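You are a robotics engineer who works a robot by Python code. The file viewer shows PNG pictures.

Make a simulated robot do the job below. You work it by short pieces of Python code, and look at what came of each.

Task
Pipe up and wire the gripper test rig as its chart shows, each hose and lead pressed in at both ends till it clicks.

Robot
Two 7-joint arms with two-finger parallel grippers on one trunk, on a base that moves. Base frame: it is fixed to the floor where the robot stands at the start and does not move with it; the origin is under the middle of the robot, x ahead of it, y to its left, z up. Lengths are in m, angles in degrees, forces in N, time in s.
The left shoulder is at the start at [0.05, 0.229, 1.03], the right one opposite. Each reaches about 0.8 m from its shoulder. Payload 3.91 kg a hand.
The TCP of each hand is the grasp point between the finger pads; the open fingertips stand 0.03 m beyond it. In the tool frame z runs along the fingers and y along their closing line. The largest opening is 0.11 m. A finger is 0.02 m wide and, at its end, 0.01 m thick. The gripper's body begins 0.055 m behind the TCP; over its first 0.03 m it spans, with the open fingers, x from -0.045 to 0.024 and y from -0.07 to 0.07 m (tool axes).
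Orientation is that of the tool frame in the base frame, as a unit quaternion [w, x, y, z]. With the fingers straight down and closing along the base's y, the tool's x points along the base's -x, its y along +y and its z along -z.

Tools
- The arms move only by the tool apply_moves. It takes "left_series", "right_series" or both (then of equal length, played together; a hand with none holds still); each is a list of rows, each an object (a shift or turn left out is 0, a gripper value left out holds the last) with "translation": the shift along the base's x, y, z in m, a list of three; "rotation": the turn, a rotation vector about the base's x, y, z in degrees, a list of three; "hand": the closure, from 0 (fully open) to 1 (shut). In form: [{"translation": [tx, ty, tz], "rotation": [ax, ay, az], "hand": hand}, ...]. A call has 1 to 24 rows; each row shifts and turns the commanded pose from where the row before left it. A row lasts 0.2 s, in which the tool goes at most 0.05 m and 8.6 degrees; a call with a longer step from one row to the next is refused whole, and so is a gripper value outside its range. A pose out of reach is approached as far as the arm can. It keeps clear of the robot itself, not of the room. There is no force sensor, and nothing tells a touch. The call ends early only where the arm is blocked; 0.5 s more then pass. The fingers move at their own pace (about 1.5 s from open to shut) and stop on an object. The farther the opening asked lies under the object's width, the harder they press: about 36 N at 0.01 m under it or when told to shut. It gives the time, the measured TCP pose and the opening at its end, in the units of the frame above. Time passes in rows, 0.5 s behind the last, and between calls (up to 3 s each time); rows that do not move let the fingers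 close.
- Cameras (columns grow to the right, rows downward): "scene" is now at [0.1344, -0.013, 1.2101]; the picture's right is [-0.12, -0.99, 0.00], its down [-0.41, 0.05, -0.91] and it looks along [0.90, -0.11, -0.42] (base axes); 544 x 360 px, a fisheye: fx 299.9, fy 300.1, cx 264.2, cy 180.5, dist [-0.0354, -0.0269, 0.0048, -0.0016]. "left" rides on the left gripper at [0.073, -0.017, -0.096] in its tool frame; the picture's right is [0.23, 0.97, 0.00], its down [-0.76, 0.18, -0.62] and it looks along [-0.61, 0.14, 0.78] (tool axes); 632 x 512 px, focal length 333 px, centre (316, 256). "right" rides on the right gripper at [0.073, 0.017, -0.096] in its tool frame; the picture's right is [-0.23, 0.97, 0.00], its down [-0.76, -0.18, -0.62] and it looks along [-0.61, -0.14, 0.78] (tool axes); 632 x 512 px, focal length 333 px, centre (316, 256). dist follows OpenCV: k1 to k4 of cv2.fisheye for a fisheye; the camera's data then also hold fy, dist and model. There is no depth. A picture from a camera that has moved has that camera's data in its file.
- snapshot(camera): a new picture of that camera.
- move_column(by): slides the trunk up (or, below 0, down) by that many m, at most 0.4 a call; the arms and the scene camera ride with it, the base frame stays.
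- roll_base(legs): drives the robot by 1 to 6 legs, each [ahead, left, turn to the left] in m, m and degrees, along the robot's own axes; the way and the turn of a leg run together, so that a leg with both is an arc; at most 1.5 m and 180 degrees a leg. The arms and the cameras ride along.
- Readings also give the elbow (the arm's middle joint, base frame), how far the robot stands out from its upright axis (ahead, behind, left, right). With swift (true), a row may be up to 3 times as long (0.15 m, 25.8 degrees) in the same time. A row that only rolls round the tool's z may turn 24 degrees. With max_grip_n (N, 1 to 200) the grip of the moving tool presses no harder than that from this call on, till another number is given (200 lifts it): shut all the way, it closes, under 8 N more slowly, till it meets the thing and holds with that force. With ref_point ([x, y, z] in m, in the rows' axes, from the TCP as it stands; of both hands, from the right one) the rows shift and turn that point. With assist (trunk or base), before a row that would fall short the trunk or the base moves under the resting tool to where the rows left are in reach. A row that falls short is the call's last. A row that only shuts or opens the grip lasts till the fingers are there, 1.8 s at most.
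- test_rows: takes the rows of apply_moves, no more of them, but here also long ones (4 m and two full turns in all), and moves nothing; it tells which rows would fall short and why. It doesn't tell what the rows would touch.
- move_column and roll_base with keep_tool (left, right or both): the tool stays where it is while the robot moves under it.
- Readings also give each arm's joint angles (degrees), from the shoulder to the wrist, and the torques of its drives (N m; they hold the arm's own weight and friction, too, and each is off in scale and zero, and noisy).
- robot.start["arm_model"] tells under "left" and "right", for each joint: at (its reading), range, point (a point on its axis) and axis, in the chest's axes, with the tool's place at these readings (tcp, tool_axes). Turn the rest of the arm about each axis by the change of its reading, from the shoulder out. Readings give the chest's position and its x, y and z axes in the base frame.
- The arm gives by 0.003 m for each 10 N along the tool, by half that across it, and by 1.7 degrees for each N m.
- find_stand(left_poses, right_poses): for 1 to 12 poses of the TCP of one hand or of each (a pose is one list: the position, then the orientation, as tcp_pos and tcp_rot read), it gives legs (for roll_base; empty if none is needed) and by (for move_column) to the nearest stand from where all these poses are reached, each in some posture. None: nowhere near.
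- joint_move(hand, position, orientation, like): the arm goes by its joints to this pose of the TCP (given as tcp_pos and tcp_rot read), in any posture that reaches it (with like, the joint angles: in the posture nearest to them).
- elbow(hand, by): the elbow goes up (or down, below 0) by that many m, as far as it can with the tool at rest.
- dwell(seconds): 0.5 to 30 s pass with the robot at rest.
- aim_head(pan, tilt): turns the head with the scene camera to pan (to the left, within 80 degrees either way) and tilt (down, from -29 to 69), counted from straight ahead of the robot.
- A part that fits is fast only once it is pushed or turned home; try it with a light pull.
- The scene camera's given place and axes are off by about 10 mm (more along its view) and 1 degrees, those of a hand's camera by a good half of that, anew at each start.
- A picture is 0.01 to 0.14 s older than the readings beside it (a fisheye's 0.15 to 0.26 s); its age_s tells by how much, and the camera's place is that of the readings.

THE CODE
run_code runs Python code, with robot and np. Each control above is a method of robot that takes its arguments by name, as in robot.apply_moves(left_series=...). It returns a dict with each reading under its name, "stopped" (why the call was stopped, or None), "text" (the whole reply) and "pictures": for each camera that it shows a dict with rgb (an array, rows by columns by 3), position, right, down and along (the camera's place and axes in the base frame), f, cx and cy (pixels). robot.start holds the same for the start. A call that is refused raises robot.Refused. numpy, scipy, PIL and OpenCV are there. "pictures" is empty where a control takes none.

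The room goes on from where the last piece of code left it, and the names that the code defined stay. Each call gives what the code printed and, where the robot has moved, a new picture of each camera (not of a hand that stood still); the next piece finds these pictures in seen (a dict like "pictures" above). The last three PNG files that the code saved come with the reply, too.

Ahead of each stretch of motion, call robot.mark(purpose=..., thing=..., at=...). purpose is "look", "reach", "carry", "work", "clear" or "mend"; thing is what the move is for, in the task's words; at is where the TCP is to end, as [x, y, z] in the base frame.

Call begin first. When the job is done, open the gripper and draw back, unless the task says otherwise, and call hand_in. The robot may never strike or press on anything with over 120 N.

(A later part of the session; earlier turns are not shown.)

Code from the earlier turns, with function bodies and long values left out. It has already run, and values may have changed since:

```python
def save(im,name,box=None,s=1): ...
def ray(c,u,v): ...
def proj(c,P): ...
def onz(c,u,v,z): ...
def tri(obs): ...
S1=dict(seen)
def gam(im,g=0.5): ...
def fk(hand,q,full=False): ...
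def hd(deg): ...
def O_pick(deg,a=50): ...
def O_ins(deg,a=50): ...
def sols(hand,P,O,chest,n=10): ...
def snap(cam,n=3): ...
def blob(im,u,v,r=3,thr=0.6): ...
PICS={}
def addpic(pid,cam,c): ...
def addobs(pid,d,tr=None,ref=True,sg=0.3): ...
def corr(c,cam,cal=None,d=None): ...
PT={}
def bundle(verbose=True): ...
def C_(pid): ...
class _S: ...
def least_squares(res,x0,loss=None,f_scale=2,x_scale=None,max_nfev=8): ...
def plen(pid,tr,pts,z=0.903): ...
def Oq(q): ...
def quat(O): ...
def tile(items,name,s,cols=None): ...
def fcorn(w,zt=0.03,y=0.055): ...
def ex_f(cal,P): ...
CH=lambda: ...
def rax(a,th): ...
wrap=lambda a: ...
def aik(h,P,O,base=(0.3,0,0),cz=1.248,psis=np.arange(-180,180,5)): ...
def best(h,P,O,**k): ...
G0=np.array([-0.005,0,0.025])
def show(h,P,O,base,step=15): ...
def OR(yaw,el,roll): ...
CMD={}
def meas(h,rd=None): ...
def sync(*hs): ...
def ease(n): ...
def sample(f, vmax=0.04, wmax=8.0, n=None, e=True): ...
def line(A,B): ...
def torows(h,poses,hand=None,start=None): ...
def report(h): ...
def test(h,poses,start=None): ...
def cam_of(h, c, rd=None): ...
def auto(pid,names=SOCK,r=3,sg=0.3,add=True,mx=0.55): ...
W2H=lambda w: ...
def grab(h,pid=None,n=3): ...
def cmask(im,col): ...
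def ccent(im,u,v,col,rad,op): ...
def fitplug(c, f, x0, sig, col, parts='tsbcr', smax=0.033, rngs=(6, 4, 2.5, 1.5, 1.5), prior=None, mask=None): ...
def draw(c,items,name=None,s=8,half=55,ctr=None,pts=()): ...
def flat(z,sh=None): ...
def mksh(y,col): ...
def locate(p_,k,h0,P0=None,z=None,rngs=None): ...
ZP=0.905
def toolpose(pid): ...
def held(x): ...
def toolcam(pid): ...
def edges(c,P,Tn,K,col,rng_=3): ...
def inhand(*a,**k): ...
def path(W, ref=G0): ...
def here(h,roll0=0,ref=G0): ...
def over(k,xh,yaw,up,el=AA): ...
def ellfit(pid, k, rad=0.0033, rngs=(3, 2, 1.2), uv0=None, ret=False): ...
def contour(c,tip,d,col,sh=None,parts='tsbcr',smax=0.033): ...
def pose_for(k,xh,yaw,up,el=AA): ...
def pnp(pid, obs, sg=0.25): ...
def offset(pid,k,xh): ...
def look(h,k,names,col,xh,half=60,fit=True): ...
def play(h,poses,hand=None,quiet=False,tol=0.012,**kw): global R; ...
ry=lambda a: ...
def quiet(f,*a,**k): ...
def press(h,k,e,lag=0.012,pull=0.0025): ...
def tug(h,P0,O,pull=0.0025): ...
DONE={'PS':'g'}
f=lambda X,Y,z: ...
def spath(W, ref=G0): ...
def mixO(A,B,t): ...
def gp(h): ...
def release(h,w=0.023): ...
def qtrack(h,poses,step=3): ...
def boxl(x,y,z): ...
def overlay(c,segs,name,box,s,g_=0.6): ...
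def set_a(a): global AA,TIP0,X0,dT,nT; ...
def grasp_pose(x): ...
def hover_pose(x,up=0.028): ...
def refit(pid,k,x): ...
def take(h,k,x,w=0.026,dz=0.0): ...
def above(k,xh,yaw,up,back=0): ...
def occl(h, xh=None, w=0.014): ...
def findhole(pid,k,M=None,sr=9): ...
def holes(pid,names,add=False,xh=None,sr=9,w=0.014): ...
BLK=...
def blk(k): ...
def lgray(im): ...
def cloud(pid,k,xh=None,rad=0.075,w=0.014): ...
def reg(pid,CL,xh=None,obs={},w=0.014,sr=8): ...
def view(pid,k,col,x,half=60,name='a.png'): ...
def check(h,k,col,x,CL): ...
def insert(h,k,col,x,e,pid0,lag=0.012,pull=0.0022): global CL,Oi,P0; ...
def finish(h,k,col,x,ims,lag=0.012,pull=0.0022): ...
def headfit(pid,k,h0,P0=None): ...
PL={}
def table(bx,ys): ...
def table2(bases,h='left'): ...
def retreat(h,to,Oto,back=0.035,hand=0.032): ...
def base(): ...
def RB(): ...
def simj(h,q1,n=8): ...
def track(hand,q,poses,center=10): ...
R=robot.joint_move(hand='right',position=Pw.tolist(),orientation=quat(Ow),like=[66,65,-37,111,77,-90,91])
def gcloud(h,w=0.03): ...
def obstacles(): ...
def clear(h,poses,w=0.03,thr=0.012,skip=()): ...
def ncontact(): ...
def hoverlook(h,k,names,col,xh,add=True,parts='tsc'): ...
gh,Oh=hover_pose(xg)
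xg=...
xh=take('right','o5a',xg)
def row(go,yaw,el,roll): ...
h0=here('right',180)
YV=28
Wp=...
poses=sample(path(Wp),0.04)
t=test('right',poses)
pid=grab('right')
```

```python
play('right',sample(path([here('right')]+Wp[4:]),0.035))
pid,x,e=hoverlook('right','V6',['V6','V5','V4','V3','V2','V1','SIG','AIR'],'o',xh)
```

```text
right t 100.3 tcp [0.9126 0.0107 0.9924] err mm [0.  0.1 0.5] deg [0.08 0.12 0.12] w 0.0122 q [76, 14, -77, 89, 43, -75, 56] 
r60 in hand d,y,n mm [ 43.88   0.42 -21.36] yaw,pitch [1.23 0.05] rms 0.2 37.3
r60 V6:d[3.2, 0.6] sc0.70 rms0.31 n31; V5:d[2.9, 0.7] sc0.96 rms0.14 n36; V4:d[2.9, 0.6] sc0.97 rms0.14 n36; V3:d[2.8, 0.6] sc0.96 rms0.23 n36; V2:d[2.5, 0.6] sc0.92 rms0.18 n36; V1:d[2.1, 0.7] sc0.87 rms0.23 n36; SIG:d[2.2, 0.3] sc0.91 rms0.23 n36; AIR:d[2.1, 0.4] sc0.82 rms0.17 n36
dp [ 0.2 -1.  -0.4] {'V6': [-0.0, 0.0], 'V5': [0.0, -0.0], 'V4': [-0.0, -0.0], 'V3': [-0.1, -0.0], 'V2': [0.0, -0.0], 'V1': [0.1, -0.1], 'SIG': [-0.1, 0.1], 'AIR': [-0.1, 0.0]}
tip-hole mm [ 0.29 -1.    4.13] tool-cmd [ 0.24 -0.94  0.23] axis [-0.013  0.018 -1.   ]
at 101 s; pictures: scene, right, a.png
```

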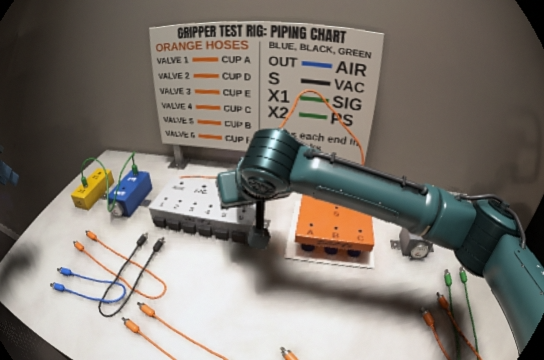

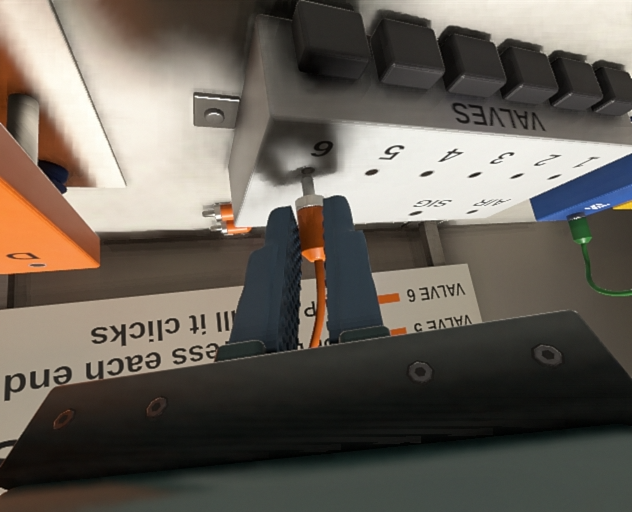

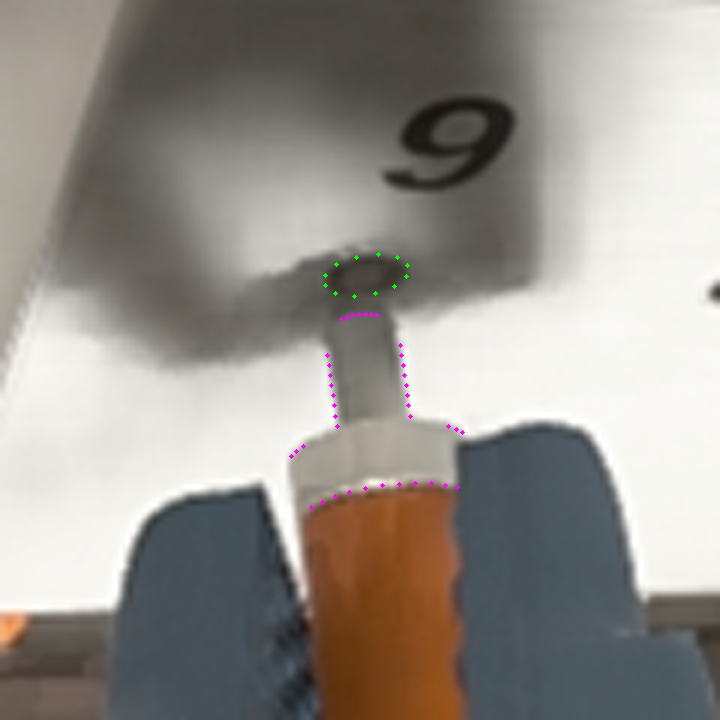

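```python
ok=insert('right','V6','o',x,e,pid,lag=0.011,pull=0.002)
```

```text
right t 102.2 tcp [0.912  0.0105 0.9837] err mm [-0.3 -1.1  1.5] deg [ 0.2  -0.31  0.23] w 0.0122 q [75, 14, -78, 89, 42, -75, 57] 
reg [-0.2 -1.2 -0.8] [-0.08 -0.04 -0.01] n 376/402 rms 0.24
slip -0.08 tip-hole mm [-0.65 -0.23 -3.81] tool-cmd [-0.64 -1.23  1.73] axis [-0.007  0.018 -1.   ]
right t 103.0 tcp [0.9113 0.0105 0.9773] err mm [-1.  -1.1 10.8] deg [ 0.41 -1.18  0.03] w 0.0123 q [74, 13, -78, 88, 41, -74, 57] 
[5.43, -1.38, 0.63, 0.94, 1.27, -0.11, 0.14]
reg [-0.3 -0.3 -0.4] [-0.04  0.03  0.02] n 313/325 rms 0.21
slip -0.16 tip-hole mm [ -0.1    0.25 -10.64] tool-cmd [-0.27 -0.57 10.48] axis [-0.004  0.016 -1.   ]
right t 103.7 tcp [0.9117 0.0107 0.9777] err mm [-0.6 -0.9 -1.8] deg [-0.26  0.3  -0.11] w 0.0123 q [74, 13, -78, 88, 42, -75, 57] 
[17.24, -1.24, 8.82, 2.7, -1.17, 1.27, 0.07]
reg [ 0.2 -0.4 -0. ] [-0.01  0.02 -0.01] n 315/324 rms 0.19
slip -0.18 tip-hole mm [ -0.56   0.07 -10.35] tool-cmd [-0.15 -0.54 -1.95] axis [-0.018  0.012 -1.   ]
HOLDS
at 104 s; pictures: scene, right, a.png
```

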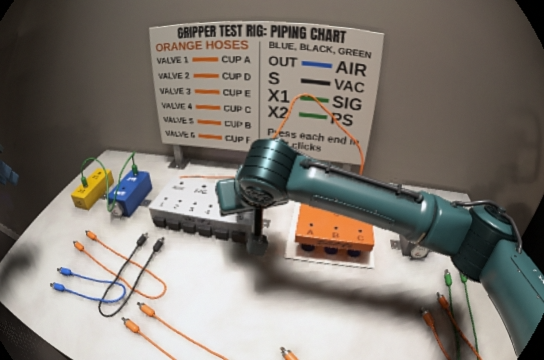

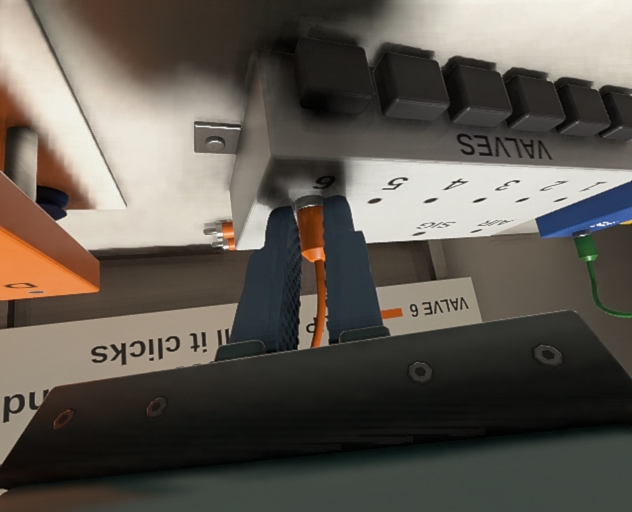

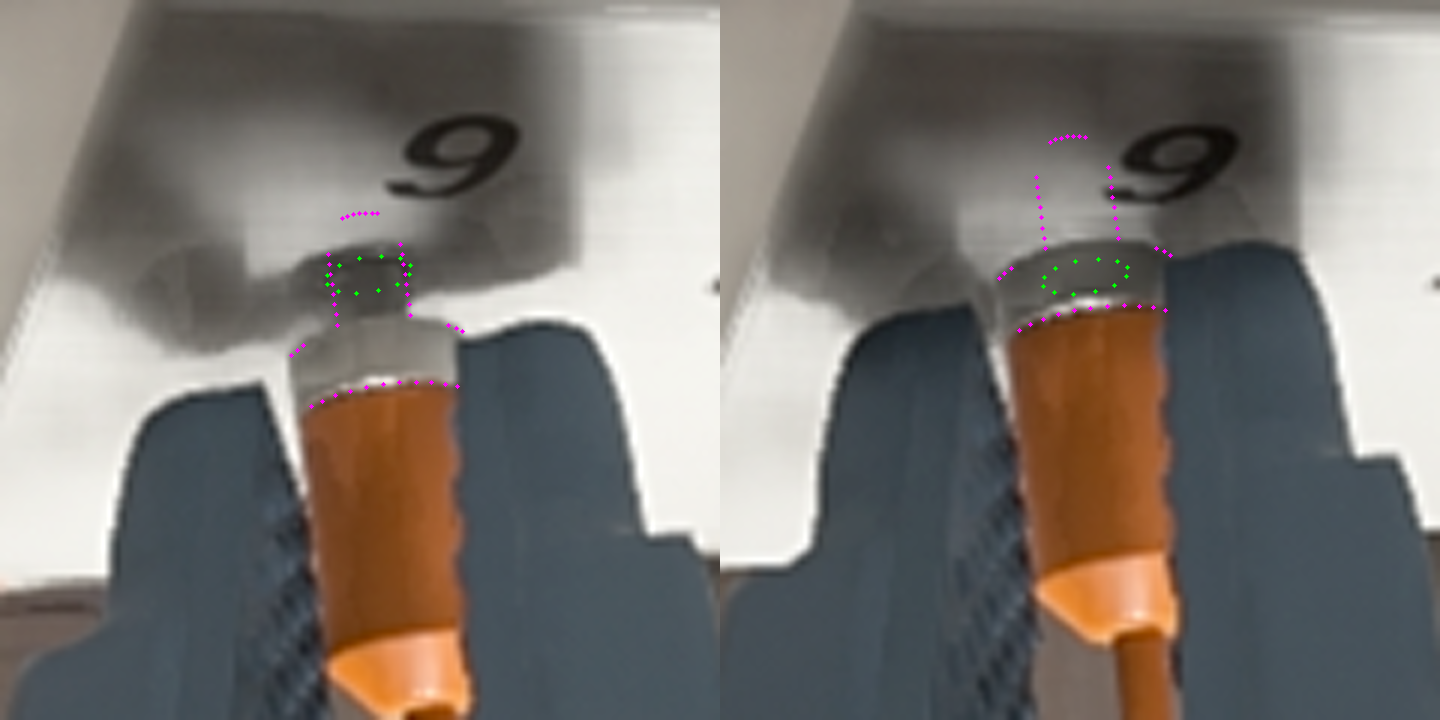

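```python
print(tri([(C_('right2'),133,188),(C_('right3'),175,177),(C_('r48'),96,135.5)]))
c=C_('scene2'); 
for z in(0,0.5,0.9): print(z,[onz(C_('right1'),*p,z) for p in((0,0),(107,210),(85,0),(160,175))])
save(gam(S1['right']['rgb'],0.4),'a.png',(0,0,300,330),3); save(gam(PICS['right3']['c']['rgb'],0.4),'b.png',(0,0,300,330),3)
```

```text
(array([ 0.8624, -0.7146,  0.6827]), [array([ 0.2, -0.6]), array([0.3, 0.8]), array([-0.6, -0.3])])
0 [array([ 0.0143, -1.2335,  0.    ]), array([ 0.8917, -1.3949,  0.    ]), array([ 0.0857, -0.9309,  0.    ]), array([ 0.7763, -1.0178,  0.    ])]
0.5 [array([ 0.0899, -0.8736,  0.5   ]), array([ 0.6858, -0.9831,  0.5   ]), array([ 0.1384, -0.668 ,  0.5   ]), array([ 0.6074, -0.7271,  0.5   ])]
0.9 [array([ 0.1504, -0.5856,  0.9   ]), array([ 0.521 , -0.6538,  0.9   ]), array([ 0.1806, -0.4578,  0.9   ]), array([ 0.4723, -0.4945,  0.9   ])]
at 104 s; pictures: a.png, b.png
```

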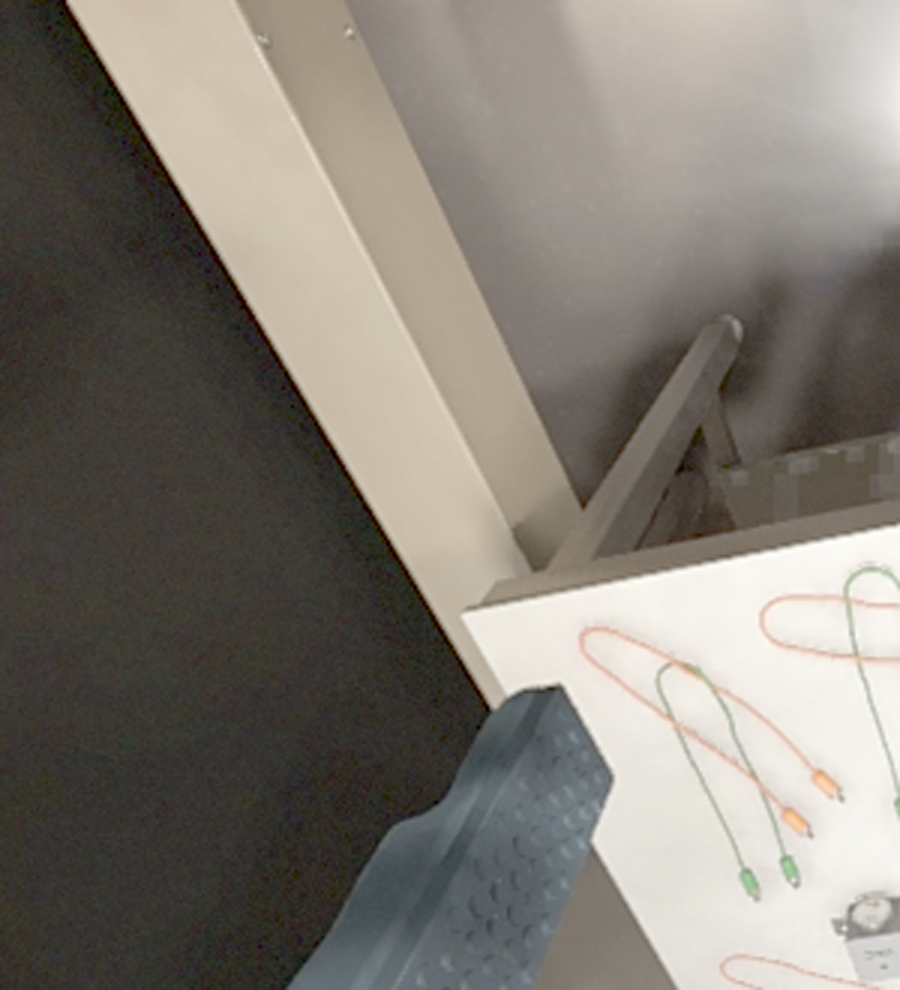

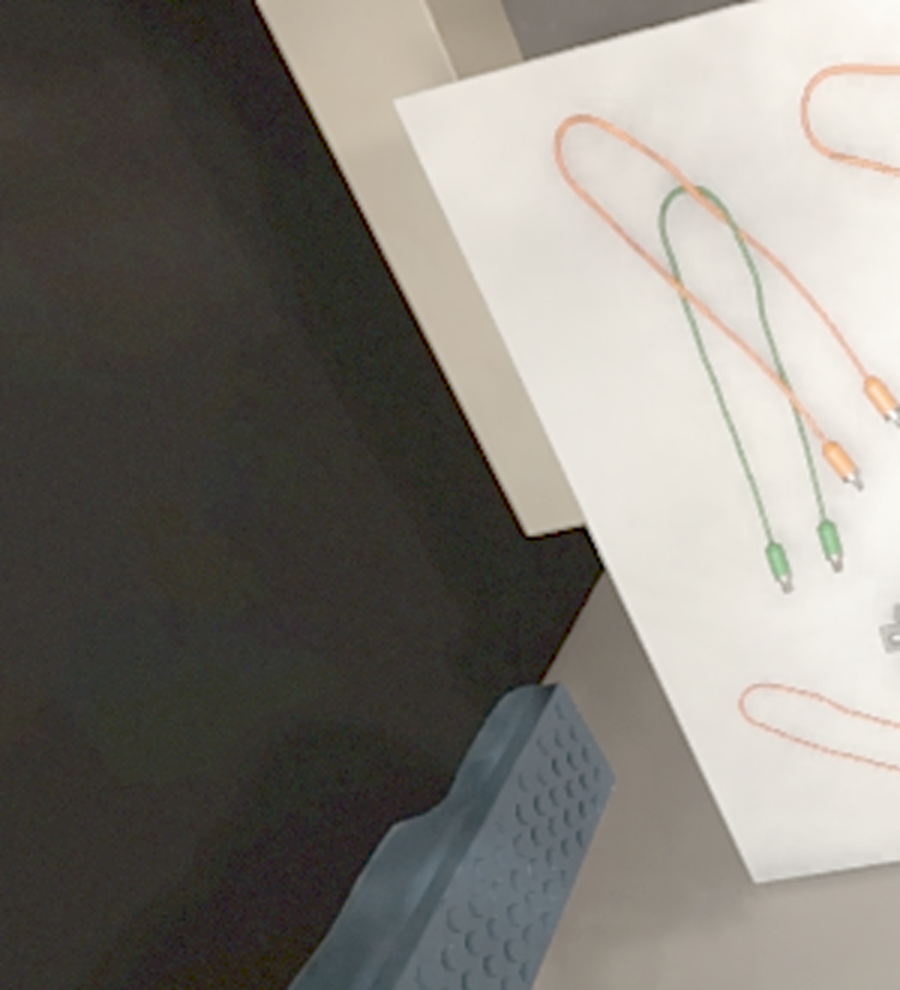

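```python
def onx(c,u,v,x): p,d=ray(c,u,v); return p+d*(x-p[0])/d[0]
print([onx(C_('scene1'),*p,1.19) for p in((494,20),(478,120),(452,190))],[onx(C_('right3'),*p,1.19) for p in((200,191),(181,227))])
print('inner edge',[onz(C_('right1'),*p,0.68) for p in((78,0),(172,178))],'outer',[onz(C_('right1'),*p,0.68) for p in((22,0),(163,235))])
print('screw',tri([(C_('right0'),*(17,20)),(C_('right1'),*(88,13))]),tri([(C_('right0'),*(52,33)),(C_('right1'),*(116.5,11))]))
print('back edge',[onz(C_('r58'),*p,0.898) for p in((200,115),(400,163),(630,210))], R['stands out'])
```

```text
[array([ 1.19  , -0.9769,  1.4884]), array([ 1.19  , -0.9952,  0.9851]), array([ 1.19  , -0.9885,  0.5722])] [array([ 1.19  , -0.9771,  0.0311]), array([ 1.19 , -0.973,  0.36 ])]
inner edge [array([ 0.1541, -0.5875,  0.68  ]), array([ 0.5628, -0.5943,  0.68  ])] outer [array([ 0.1275, -0.6999,  0.68  ]), array([ 0.7347, -0.7184,  0.68  ])]
screw (array([ 0.1775, -0.5862,  0.6712]), [array([-0.1, -0.2]), array([0.1, 0.2])]) (array([ 0.2045, -0.4741,  0.7797]), [array([-4.9, -7.3]), array([3. , 5.5])])
back edge [array([ 1.1582, -0.2383,  0.898 ]), array([ 1.1539, -0.3469,  0.898 ]), array([ 1.1537, -0.44  ,  0.898 ])] [0.599, 0.295, 0.593, 0.342]
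at 104 s; pictures: none, as the robot has not moved
```

```python
release('right'); g,O=gp('right')
poses=sample(spath([(g,O),(g-O[:,2]*0.04+[0,0,0.003],O),((0.80,-0.13,1.07),O),((0.76,-0.40,1.13),OR(5,50,0))]),0.045); qtrack('right',poses,4); clear('right',poses,0.032)
play('right',poses,hand=[None,None]+[W2H(0.032)]*(len(poses)-2))
robot.mark(purpose='reach',thing='orange hose behind the valve block',at=[1.05,0.23,0.93])
R=robot.move_column(by=0.08)
bx,by_,bh=base(); dl=RB().T@np.array([0.30-bx,-0.16-by_,0]); dth=-24-bh
# a leg runs along the robot's own, turning axes: solve the arc
th=np.radians(dth); M=np.array([[np.sin(th),-(1-np.cos(th))],[1-np.cos(th),np.sin(th)]])/th; leg=np.linalg.solve(M,dl[:2]); print(leg,dth)
R=robot.roll_base(legs=[[float(leg[0]),float(leg[1]),float(dth)]]); print(R['stopped'],base(),R['t'],R['stands out'])
R=robot.aim_head(pan=27,tilt=40); sync(); print(CMD['left'][0],CMD['right'][0],R['right_elbow'])
```

```text
([92, 29, -85, 119, 56, -82, 73], 0.0)
([108, 58, -85, 142, 73, -84, 76], 0.0055)
([104, 94, -68, 142, 87, -88, 55], 0.0262)
([99, 98, -63, 142, 87, -87, 51], 0.0177)
near: {('fing', 'plugV6'): (10.6, 0)} of 13
right t 107.2 tcp [ 0.7586 -0.232   1.1157] err mm [ 18.4 169.7 -30.2] deg [-0.13  0.25 14.2 ] w 0.0323 q [83, 57, -56, 144, 71, -99, 70] 
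t: 107.2
left_tcp_pos: [0.7275, 0.4426, 1.1114]
left_tcp_rot: [0.275, -0.083, 0.958, 0.025]
left_gripper_width: 0.0323
left_joint angles: [47.3, 85.4, -25.5, 100.6, 83.6, -80.9, 12.7]
left_joint torques: [6.34, 8.8, 7.22, 0.36, 0.0, 0.64, 0.08]
left_elbow: [0.3489, 0.4244, 1.1564]
right_tcp_pos: [0.7586, -0.232, 1.1157]
right_tcp_rot: [0.335, -0.157, 0.927, 0.056]
right_gripper_width: 0.0323
right_joint angles: [82.9, 56.7, -56.3, 143.7, 71.1, -98.7, 70.1]
right_joint torques: [8.24, 0.43, 4.52, -1.4, -0.65, 0.18, 0.0]
right_elbow: [0.6713, -0.5508, 1.1591]
right hand out of reach, approached as far as the arm can: row 9 (row 9: joint 4 at its end (1 is at the shoulder); short by 0.026 m and 2.0 degrees)
right joints allow a turn about the tool's z of: [110.0, -240.0]
trunk travel left (down, up): [-0.389, 0.114]
robot x, y, heading: [0.3572, -0.1219, 9.9]
stands out: [0.487, 0.295, 0.593, 0.546]
chest position: [0.3575, -0.1219, 1.1696]
chest axes: [[0.9848, 0.1736, 0.0002], [-0.1736, 0.9848, -0.0001], [-0.0002, 0.0, 1.0]]
head pan, tilt: [-0.1, 34.0]
Traceback (most recent call last):
  File "code82", line 4, in <module>
    play('right',poses,hand=[None,None]+[W2H(0.032)]*(len(poses)-2))
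    ~~~~^^^^^^^^^^^^^^^^^^^^^^^^^^^^^^^^^^^^^^^^^^^^^^^^^^^^^^^^^^^^
  File "code46", line 11, in play
    report(h); print(R['text']); raise RuntimeError('stopped')
                                 ^^^^^^^^^^^^^^^^^^^^^^^^^^^^^
RuntimeError: stopped
at 107 s; pictures: scene, right
```

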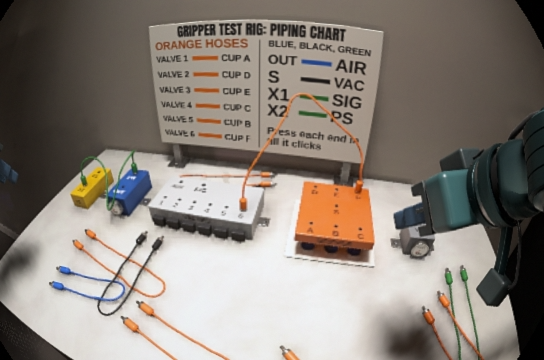

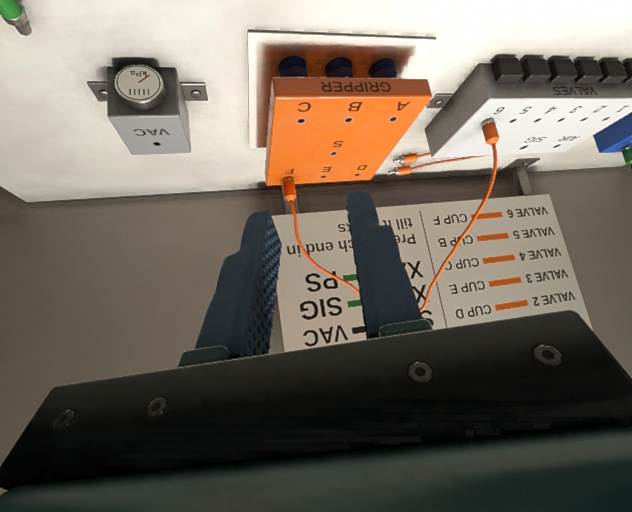

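```python
sync('right')
def go(h,poses,hand=None,w=0.03,skip=(),force=False,**kw):
    tr=track(h,R[h+'_joint angles'],poses); print('q',tr[len(tr)//2][0],tr[-1][0],'max err',max(t_[1] for t_ in tr)); clear(h,poses,w,skip=skip)
    ps=poses
    while len(ps)>24: ps=ps[::-2][::-1]
    t=robot.test_rows(**{h+'_series':torows(h,ps)})
    if 'every row' not in t['text'] and not force: print(t['text']); raise RuntimeError('not in reach')
    play(h,poses,hand,**kw)
g,O=gp('right')
go('right',sample(spath([(g,O),((0.82,-0.38,1.08),OR(5,55,0)),((0.79,-0.53,1.08),OR(-15,55,0))]),0.045))
robot.mark(purpose='reach',thing='orange hose behind the valve block',at=[1.05,0.23,0.93])
R=robot.move_column(by=0.08)
def drive(x,y,hdg):
    global R
    bx,by_,bh=base(); dl=RB().T@np.array([x-bx,y-by_,0]); dth=hdg-bh; th=np.radians(dth)+1e-9
    M=np.array([[np.sin(th),-(1-np.cos(th))],[1-np.cos(th),np.sin(th)]])/th; leg=np.linalg.solve(M,dl[:2]); print(leg,dth)
    R=robot.roll_base(legs=[[float(leg[0]),float(leg[1]),float(dth)]]); print(R['stopped'],base(),R['t'],R['stands out']); sync()
drive(0.30,-0.16,-24)
R=robot.aim_head(pan=27,tilt=40); sync(); print(CMD['left'][0],CMD['right'][0],R['right_elbow'])
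```

```text
q [88, 92, -68, 135, 76, -83, 53] [75, 111, -60, 132, 79, -75, 50] max err 0.0061
near: {} of 8
right t 109.2 tcp [ 0.7728 -0.5262  1.0978] err mm [ 0.6 -1.   0.2] deg [ 0.09 -0.24  0.1 ] w 0.0323 q [74, 112, -59, 132, 79, -74, 50] 
[-0.0543 -0.0461] -33.99171588731307
None (0.2985, -0.1611, -24.455809112158594) 112.6 [0.486, 0.295, 0.592, 0.59]
[0.9246 0.0954 1.1913] [ 0.4144 -0.7286  1.1778] [0.0445, -0.6198, 1.2858]
at 114 s; pictures: scene, right, left
```

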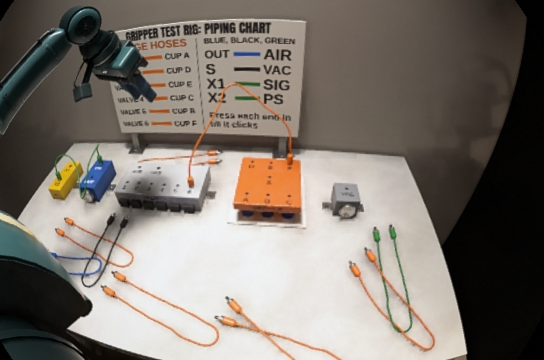

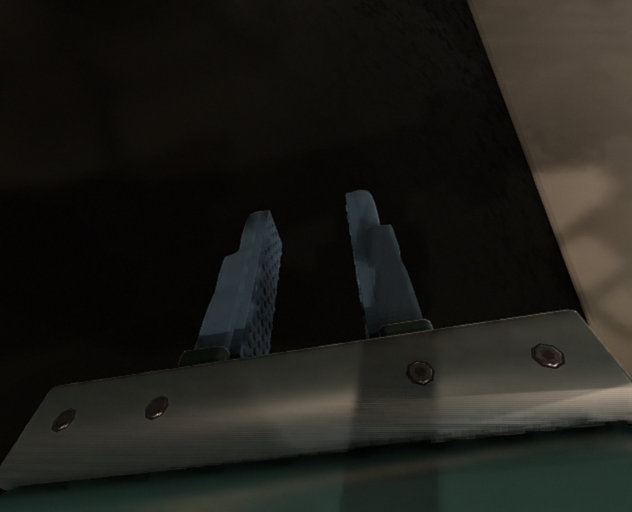

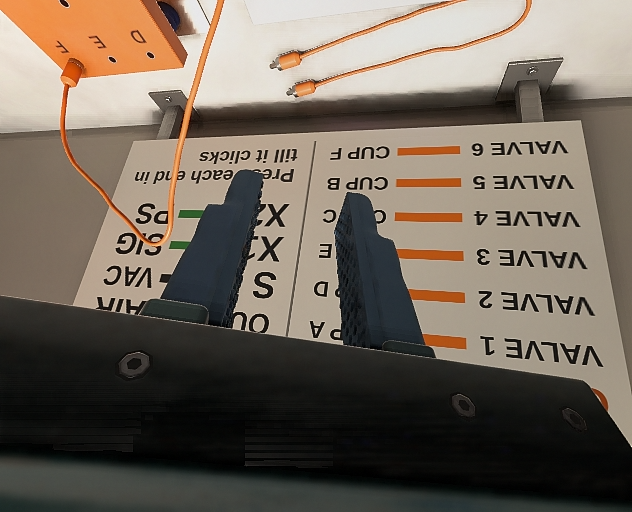

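```python
def obstacles():
    o={k:((v[0][0],v[1][0],0.8),(v[0][1],v[1][1],PT[v[2]][2])) for k,v in BLK.items()}
    o.update(sol=((0.88,0.005,0.8),(0.9,0.21,0.925)),gB=((0.888,0.285,0.8),(0.903,0.326,0.945)),gW=((0.885,-0.347,0.8),(0.9,-0.307,0.945)),chart=((1.118,-0.232,0.96),(1.2,0.31,1.3)),wall=((1.16,-1,0),(1.3,1,2)),table=((0.525,-0.58,0.8),(1.16,0.59,0.898)))
    for k in DONE: o['plug'+k]=(PT[k]-[.007,.007,0],PT[k]+[.007,.007,.03])
    return o
pid=grab('left'); ob=holes(pid,['D','E'],True,w=0.032)
c=C_(pid); print([onz(c,*p,0.9005) for p in((500,33),(520,22),(528,8))])
AB=28; CORN=np.array([-0.0093,0,0.03])
def cable_pose(p,head,a=AB):
    O=O_pick(head,a); ca,sa=np.cos(np.radians(a)),np.sin(np.radians(a))
    return np.array([p[0],p[1],0.8998])-O@CORN-hd(head)*0.002,O
Pc,Oc=cable_pose((1.052,0.2287),32)
g,O=gp('left'); gh=Pc+Oc@G0+[0,0,0.05]
robot.mark(purpose='reach',thing='bend of the orange hose behind the valve block',at=Pc.tolist())
clear('left',[(Pc,Oc)],0.02)
poses=sample(spath([(g,O),((0.99,0.17,1.13),mixO(O,Oc,0.6)),(gh+[-0.005,-0.003,0.07],mixO(O,Oc,0.97)),(gh,Oc)]),0.04)
go('left',poses,hand=W2H(0.022))
pid=grab('left'); holes(pid,['AIR','SIG'],True,w=0.022)
```

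```text
l64 D:d[-1.8, 0.9] sc1.00 rms0.16 n36; E:d[-1.5, 0.9] sc1.00 rms0.15 n36
[array([1.0799, 0.2127, 0.9005]), array([1.0714, 0.2273, 0.9005]), array([1.0592, 0.2301, 0.9005])]
near: {('fing', 'table'): (1.5, 0)} of 1
q [88, 76, -70, 75, 77, -90, -73] [69, 66, -78, 55, 65, -61, -128] max err 0.0
near: {} of 19
left t 118.1 tcp [1.0436 0.2265 0.9795] err mm [-1.7  2.  -1.2] deg [-0.48  0.05  0.07] w 0.0222 q [52, 62, -45, 55, 51, -68, -133] 
l65 AIR:none; SIG:none
at 118 s; pictures: scene, left
```

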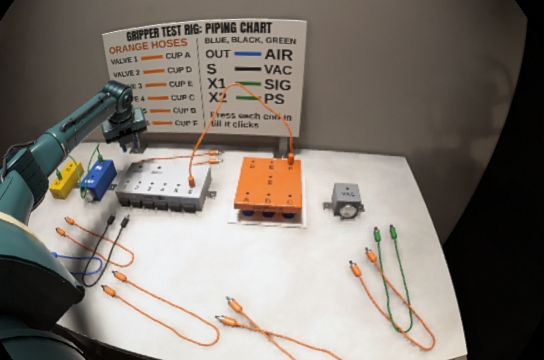

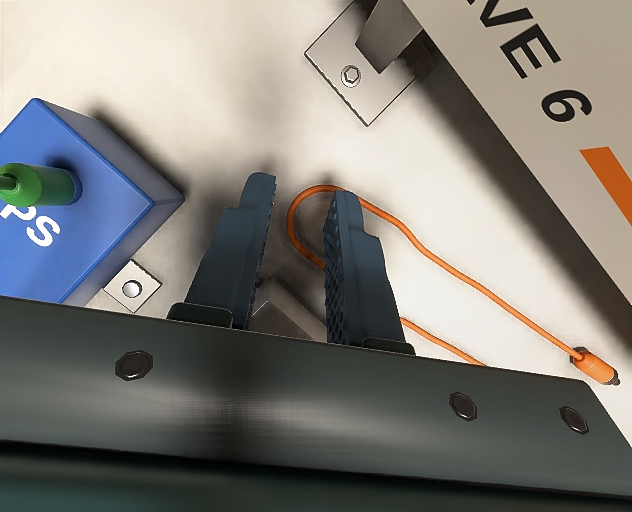

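```python
c=C_(pid); m=cmask(c['rgb'],'o')>0.2; pts=[]
for v in range(196,252,5):
    us=np.nonzero(m[v,280:320])[0]+280
    if len(us): pts.append(onz(c,us.mean(),v,0.9005))
pts=np.array(pts); print(pts)
A_=np.c_[2*pts[:,:2],np.ones(len(pts))]; s_=np.linalg.lstsq(A_,(pts[:,:2]**2).sum(1),rcond=None)[0]; rr=np.sqrt(s_[2]+s_[:2]@s_[:2]); print(s_[:2],rr)
pb=s_[:2]+rr*hd(32+90)[:2]; print(pb)
Pc,Oc=cable_pose(pb,32); clear('left',[(Pc,Oc)],0.016,thr=0.02)
```

```text
[[1.0594 0.2311 0.9005]
 [1.0553 0.2314 0.9005]
 [1.0519 0.231  0.9005]
 [1.0488 0.2301 0.9005]
 [1.0464 0.2286 0.9005]
 [1.0441 0.2268 0.9005]
 [1.0418 0.2251 0.9005]
 [1.0403 0.2225 0.9005]
 [1.0386 0.2201 0.9005]
 [1.0377 0.2169 0.9005]
 [1.0369 0.2134 0.9005]
 [1.0371 0.2088 0.9005]]
[1.0565 0.2119] 0.019568344784495165
[1.0461 0.2285]
near: {('fing', 'V'): (11.5, 0), ('fing', 'table'): (1.5, 0), ('bump', 'V'): (14.1, 0)} of 1
at 118 s; pictures: none, as the robot has not moved
```

```python
Pc=Pc-[0,0,0.0006]
poses=sample(line(CMD['left'],(Pc,Oc)),0.015)
play('left',poses+[poses[-1]],hand=[W2H(0.016)]*len(poses)+[1.0])
robot.mark(purpose='carry',thing='orange hose, out from behind the valve block',at=[0.6,0.46,0.93])
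play('left',sample(line(CMD['left'],(Pc+[0,-0.01,0.06],Oc)),0.025))
```

```text
left t 120.0 tcp [1.0368 0.2258 0.9314] err mm [-2.6  1.5  1.3] deg [-0.05 -0.06 -0.08] w 0.0023 q [47, 60, -46, 52, 50, -62, -132] 
left t 121.4 tcp [1.0378 0.2156 0.9902] err mm [-1.6  1.3  0.1] deg [-0.39 -0.27 -0.41] w 0.0022 q [51, 64, -45, 60, 51, -70, -130]
at 121 s; pictures: scene, left
```

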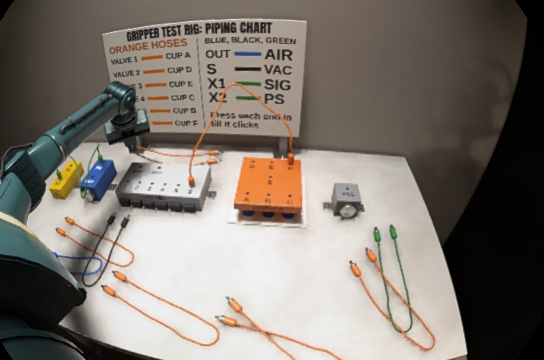

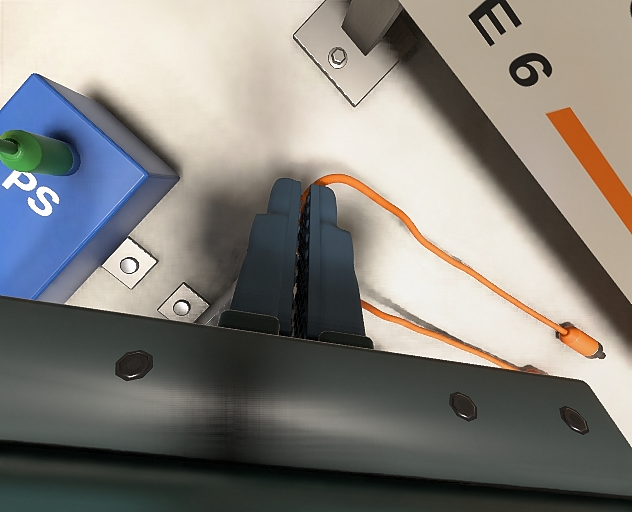

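```python
Wp=[here('left',180),(1.04,0.18,1.10,32,58,180),(1.02,0.15,1.23,34,48,180),(0.93,0.15,1.27,40,42,180),(0.82,0.20,1.26,48,42,180)]
go('left',sample(path(Wp),0.03),w=0.003)
save(snap('scene',2)[0]['rgb'],'a.png',(0,0,300,260),4)
```

```text
q [106, 69, -85, 82, 53, -94, -116] [108, 91, -73, 124, 55, -113, -100] max err 0.0585
near: {} of 18
left hand would fall short: row 17, 18 (row 17: joint 1, 6 at its end (1 is at the shoulder); short by 0.028 m and 2.0 degrees; another posture of the arm reaches the last pose; with assist the robot looks for a place from which the rows are in reach)
Traceback (most recent call last):
  File "code87", line 3, in <module>
    go('left',sample(path(Wp),0.03),w=0.003)
    ~~^^^^^^^^^^^^^^^^^^^^^^^^^^^^^^^^^^^^^^
  File "code83", line 8, in go
    if 'every row' not in t['text'] and not force: print(t['text']); raise RuntimeError('not in reach')
                                                                     ^^^^^^^^^^^^^^^^^^^^^^^^^^^^^^^^^^
RuntimeError: not in reach
at 121 s; pictures: scene
```

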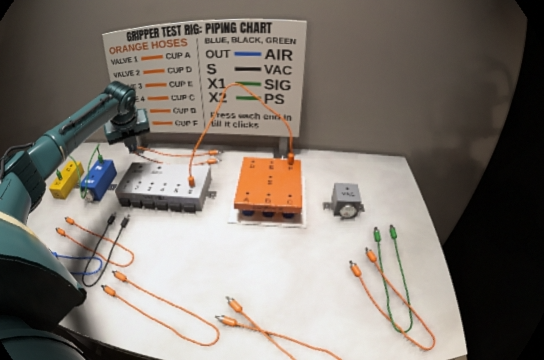

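```python
Wp=[here('left',180),(1.04,0.18,1.10,32,56,180),(1.02,0.15,1.23,32,38,180),(0.94,0.18,1.26,34,25,180),(0.84,0.29,1.25,42,22,180)]
go('left',sample(path(Wp),0.03),w=0.003)
save(snap('scene',2)[0]['rgb'],'a.png',(0,0,300,260),4)
```

```text
q [100, 72, -81, 91, 44, -90, -113] [63, 120, -54, 129, 40, -82, -95] max err 0.0
near: {} of 19
left t 125.7 tcp [0.8239 0.2758 1.2634] err mm [-0.3  0.1 -0.6] deg [-0.12 -0.21  0.01] w 0.0022 q [67, 119, -56, 129, 40, -82, -96]
at 126 s; pictures: scene, left, a.png
```

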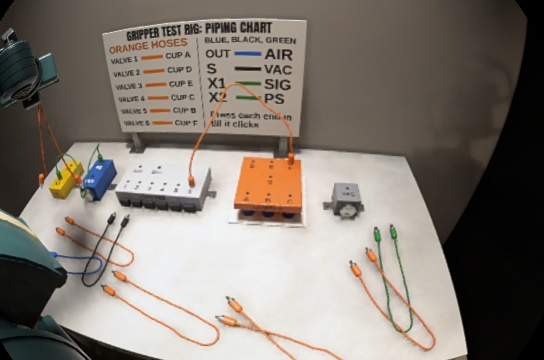

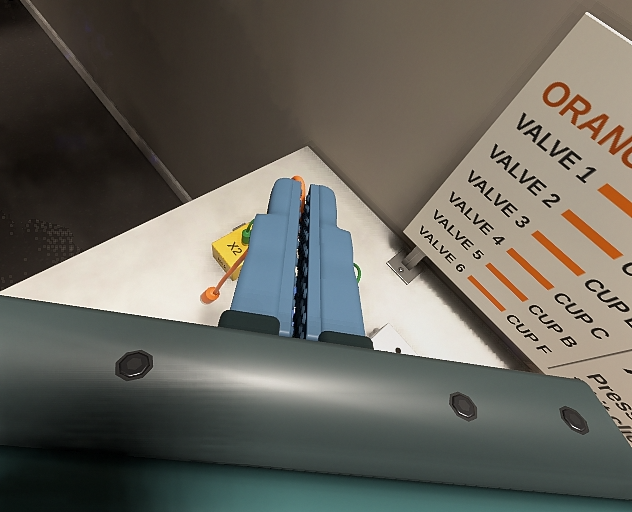

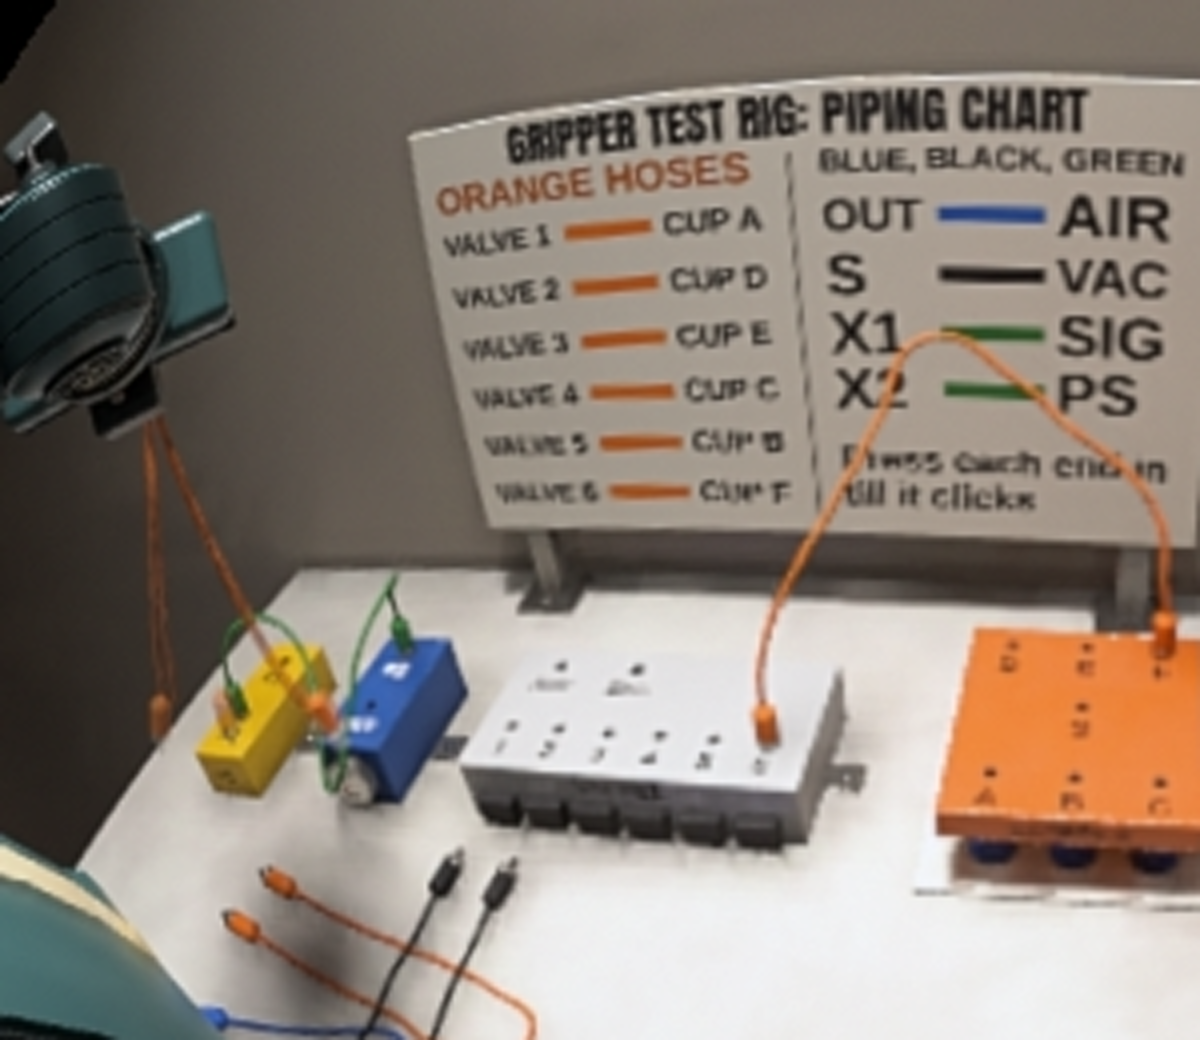

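```python
Wp=[here('left',180),(0.82,0.40,1.23,58,30,180),(0.80,0.46,1.185,72,38,180)]
go('left',sample(path(Wp),0.025),w=0.003)
save(snap('scene',1)[0]['rgb'],'a.png',(0,60,200,300),4)
```

```text
q [57, 125, -56, 115, 49, -77, -94] [49, 123, -59, 101, 57, -76, -90] max err 0.0
near: {} of 9
left t 131.0 tcp [0.7946 0.4462 1.2051] err mm [-0.3  2.   0.8] deg [-0.36 -0.38 -0.22] w 0.0019 q [66, 119, -65, 101, 50, -83, -96]
at 131 s; pictures: scene, left, a.png
```

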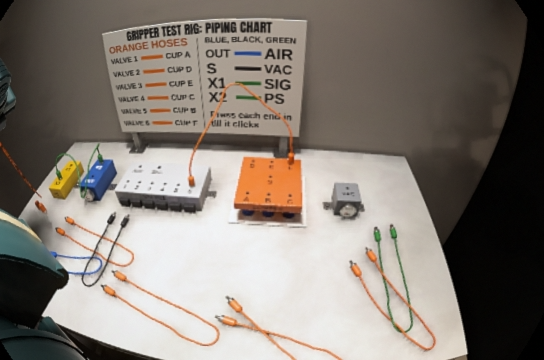

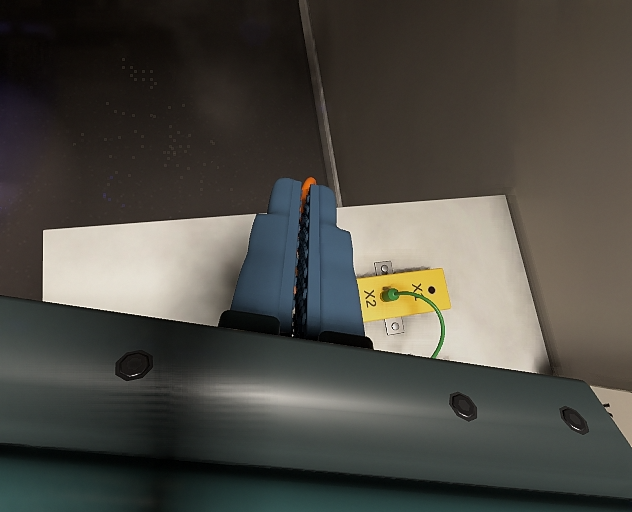

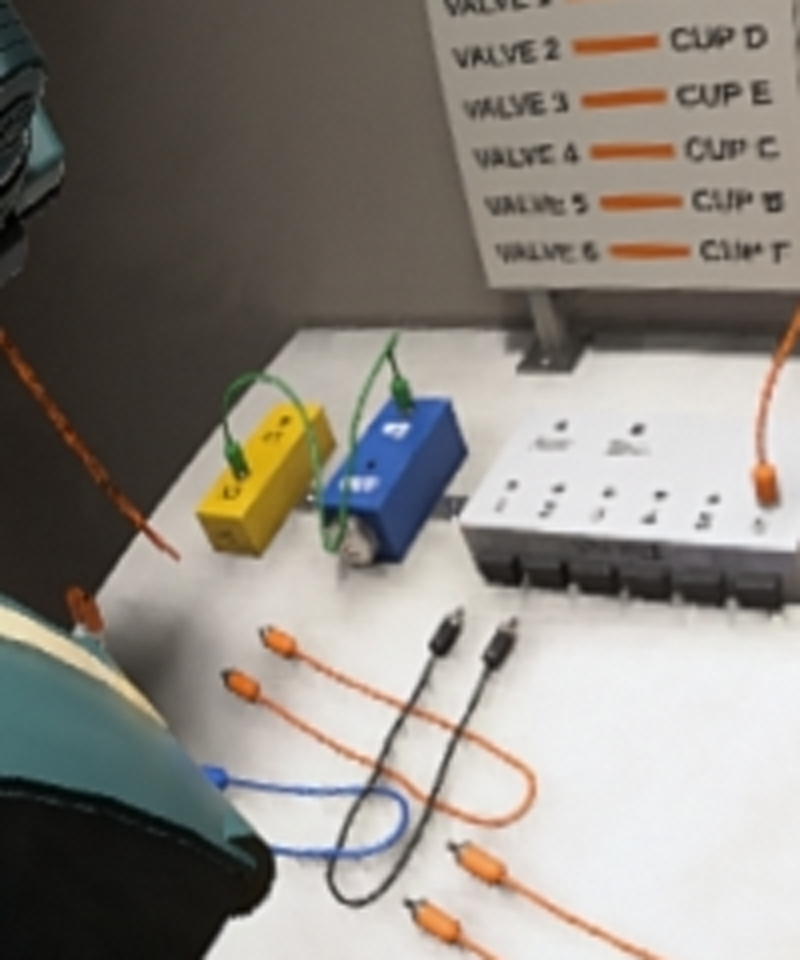

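```python
Wp=[here('left',180),(0.79,0.47,1.15,78,43,180),(0.745,0.475,1.075,85,50,180),(0.67,0.475,0.985,90,57,180),(0.595,0.475,0.918,92,60,180)]
go('left',sample(path(Wp),0.025),w=0.003)
```

```text
q [43, 124, -82, 100, 70, -59, -73] [16, 121, -97, 104, 57, -24, -39] max err 0.0
near: {} of 15
left t 137.8 tcp [0.5955 0.4673 0.941 ] err mm [ 0.2  0.5 -1.2] deg [ 0.18 -0.01 -0.07] w 0.0019 q [73, 131, -116, 104, 54, -54, -70]
at 138 s; pictures: scene, left
```

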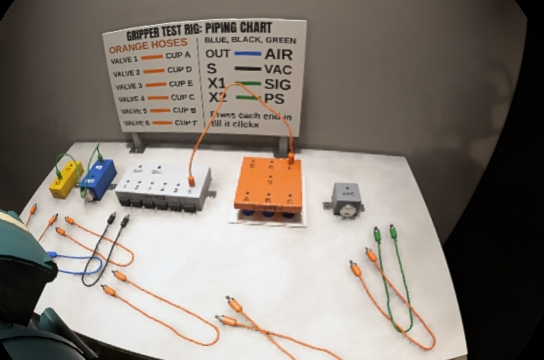

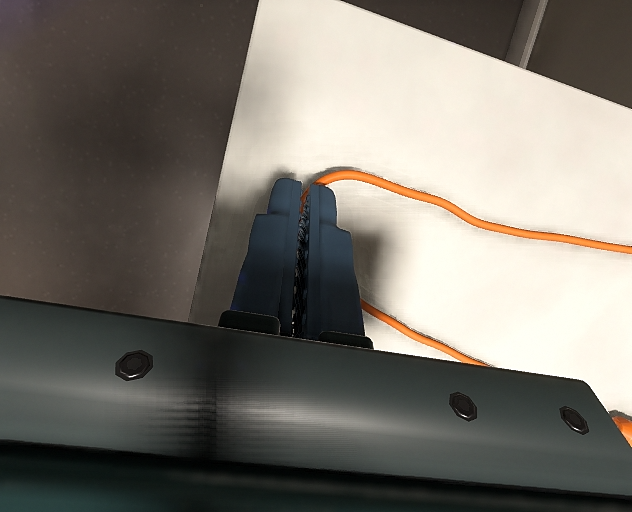

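```python
for a in(50,42,35):
    set_a(a); s='a %d: '%a
    for hh in(100,120,140,160,180,200):
        P,O=grasp_pose([0.75,0.30,hh]); r_=aik('left',P,O,base=base(),psis=np.arange(0,141,10)); r_=r_[r_[:,5]<0]
        s+=' %d:%s'%(hh,'-' if len(r_)==0 else np.round(r_[r_[:,7].argmax()][[5,6,7,8]]).astype(int).tolist())
    print(s)
set_a(50)
for k in('bla','blb'):
    P,O=grasp_pose(PL[k]); r_=aik('left',P,O,base=base(),psis=np.arange(30,141,20)); print(k,np.round(r_[r_[:,5]<0]).astype(int))
cs=corr(snap('scene',3)[0],'scene'); save(cs['rgb'],'a.png',(0,120,200,320),6)
print(onz(cs,34,209,ZP),onz(cs,52,219,ZP),proj(cs,PT['A']),proj(cs,PT['V1']))
```

```text
a 50:  100:[-99, -113, 16, 0] 120:[-98, -20, 17, 120] 140:[-101, -16, 14, 120] 160:[-100, -12, 15, 130] 180:[-103, -10, 12, 140] 200:[-110, -4, 5, 140]
a 42:  100:[-80, -25, 34, 130] 120:[-98, -24, 17, 110] 140:[-95, -15, 15, 120] 160:[-98, -9, 17, 120] 180:[-97, -4, 14, 130] 200:[-100, 5, 15, 130]
a 35:  100:[-73, -29, 38, 130] 120:[-78, -22, 35, 130] 140:[-82, -16, 20, 130] 160:[-98, -7, 17, 110] 180:[-94, 1, 21, 120] 200:[-95, 11, 20, 120]
bla [[ -13   22   36  109  -26 -108  -99    7   30]
 [ -23   35   29  109   -9 -113  -83    2   50]
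 [ -33   50   24  109   10 -113  -65    2   70]
 [ -44   64   21  109   27 -108  -48    7   90]
 [  -6   98  -43  109   53  -86  -23   29  130]]
blb [[ -19   16   39  117  -27 -108 -100    7   30]
 [ -29   30   32  117  -11 -114  -83    1   50]
 [ -40   45   27  117    7 -114  -64    1   70]
 [ -52   60   26  117   24 -110  -46    5   90]
 [ 106  106 -144  117   38 -101  -31    3  110]
 [  23   98  -74  117   50  -89  -18   26  130]]
[0.8397 0.5032 0.905 ] [0.8156 0.4032 0.905 ] [247.0171 192.5165] [127.7125 180.9362]
at 138 s; pictures: a.png
```

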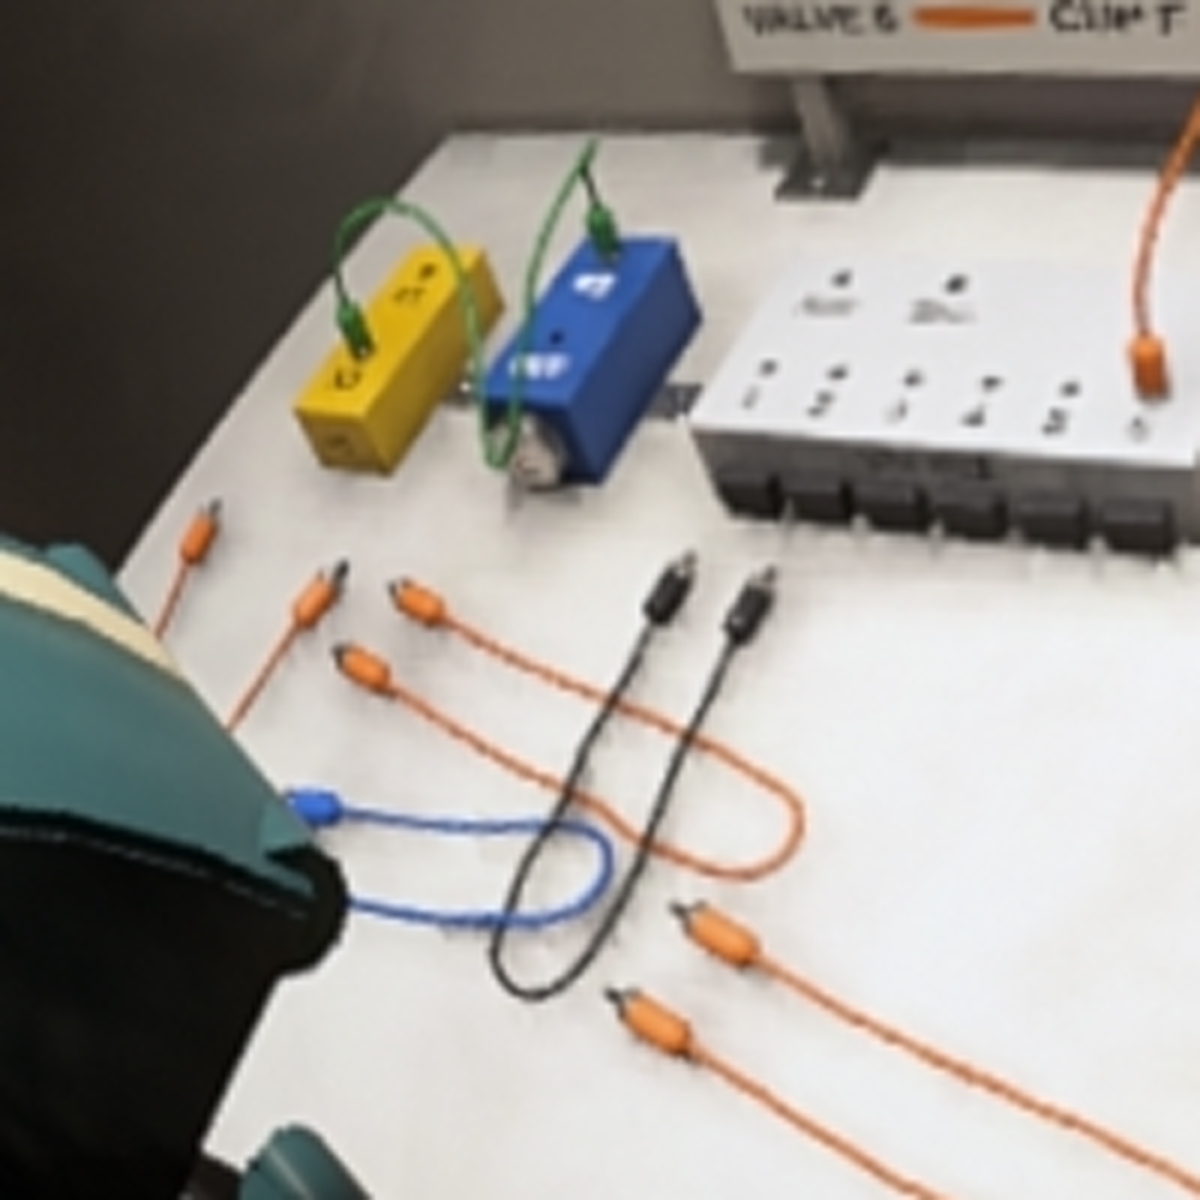

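```python
robot.mark(purpose='clear',thing='orange hose laid on the left strip',at=(CMD['left'][0]+[0,0,0.05]).tolist())
play('left',[(CMD['left'][0]-[0,0,0.008],CMD['left'][1])]*2,hand=[None,W2H(0.02)],quiet=True)
set_a(50); h0=here('left',180)
robot.mark(purpose='reach',thing='black lead',at=grasp_pose(PL['bkb'])[0].tolist())
Wp=[h0,(0.60,0.47,0.97,88,58,180),(0.70,0.37,1.04,55,50,180),(0.775,0.25,1.05,20,45,180)]
go('left',sample(path(Wp),0.04),hand=W2H(0.032))
pid=grab('left'); save(PICS[pid]['c']['rgb'],'a.png',(100,100,632,420),2.6)
```

```text
q [36, 138, -83, 130, 43, -42, -66] [44, 132, -79, 136, 30, -38, -82] max err 0.0
near: {} of 12
left t 141.7 tcp [0.7614 0.2459 1.0714] err mm [-0.3  0.7  0.2] deg [-0.3  -0.06 -0.3 ] w 0.0319 q [63, 130, -89, 136, 37, -45, -98]
at 142 s; pictures: scene, left, a.png
```

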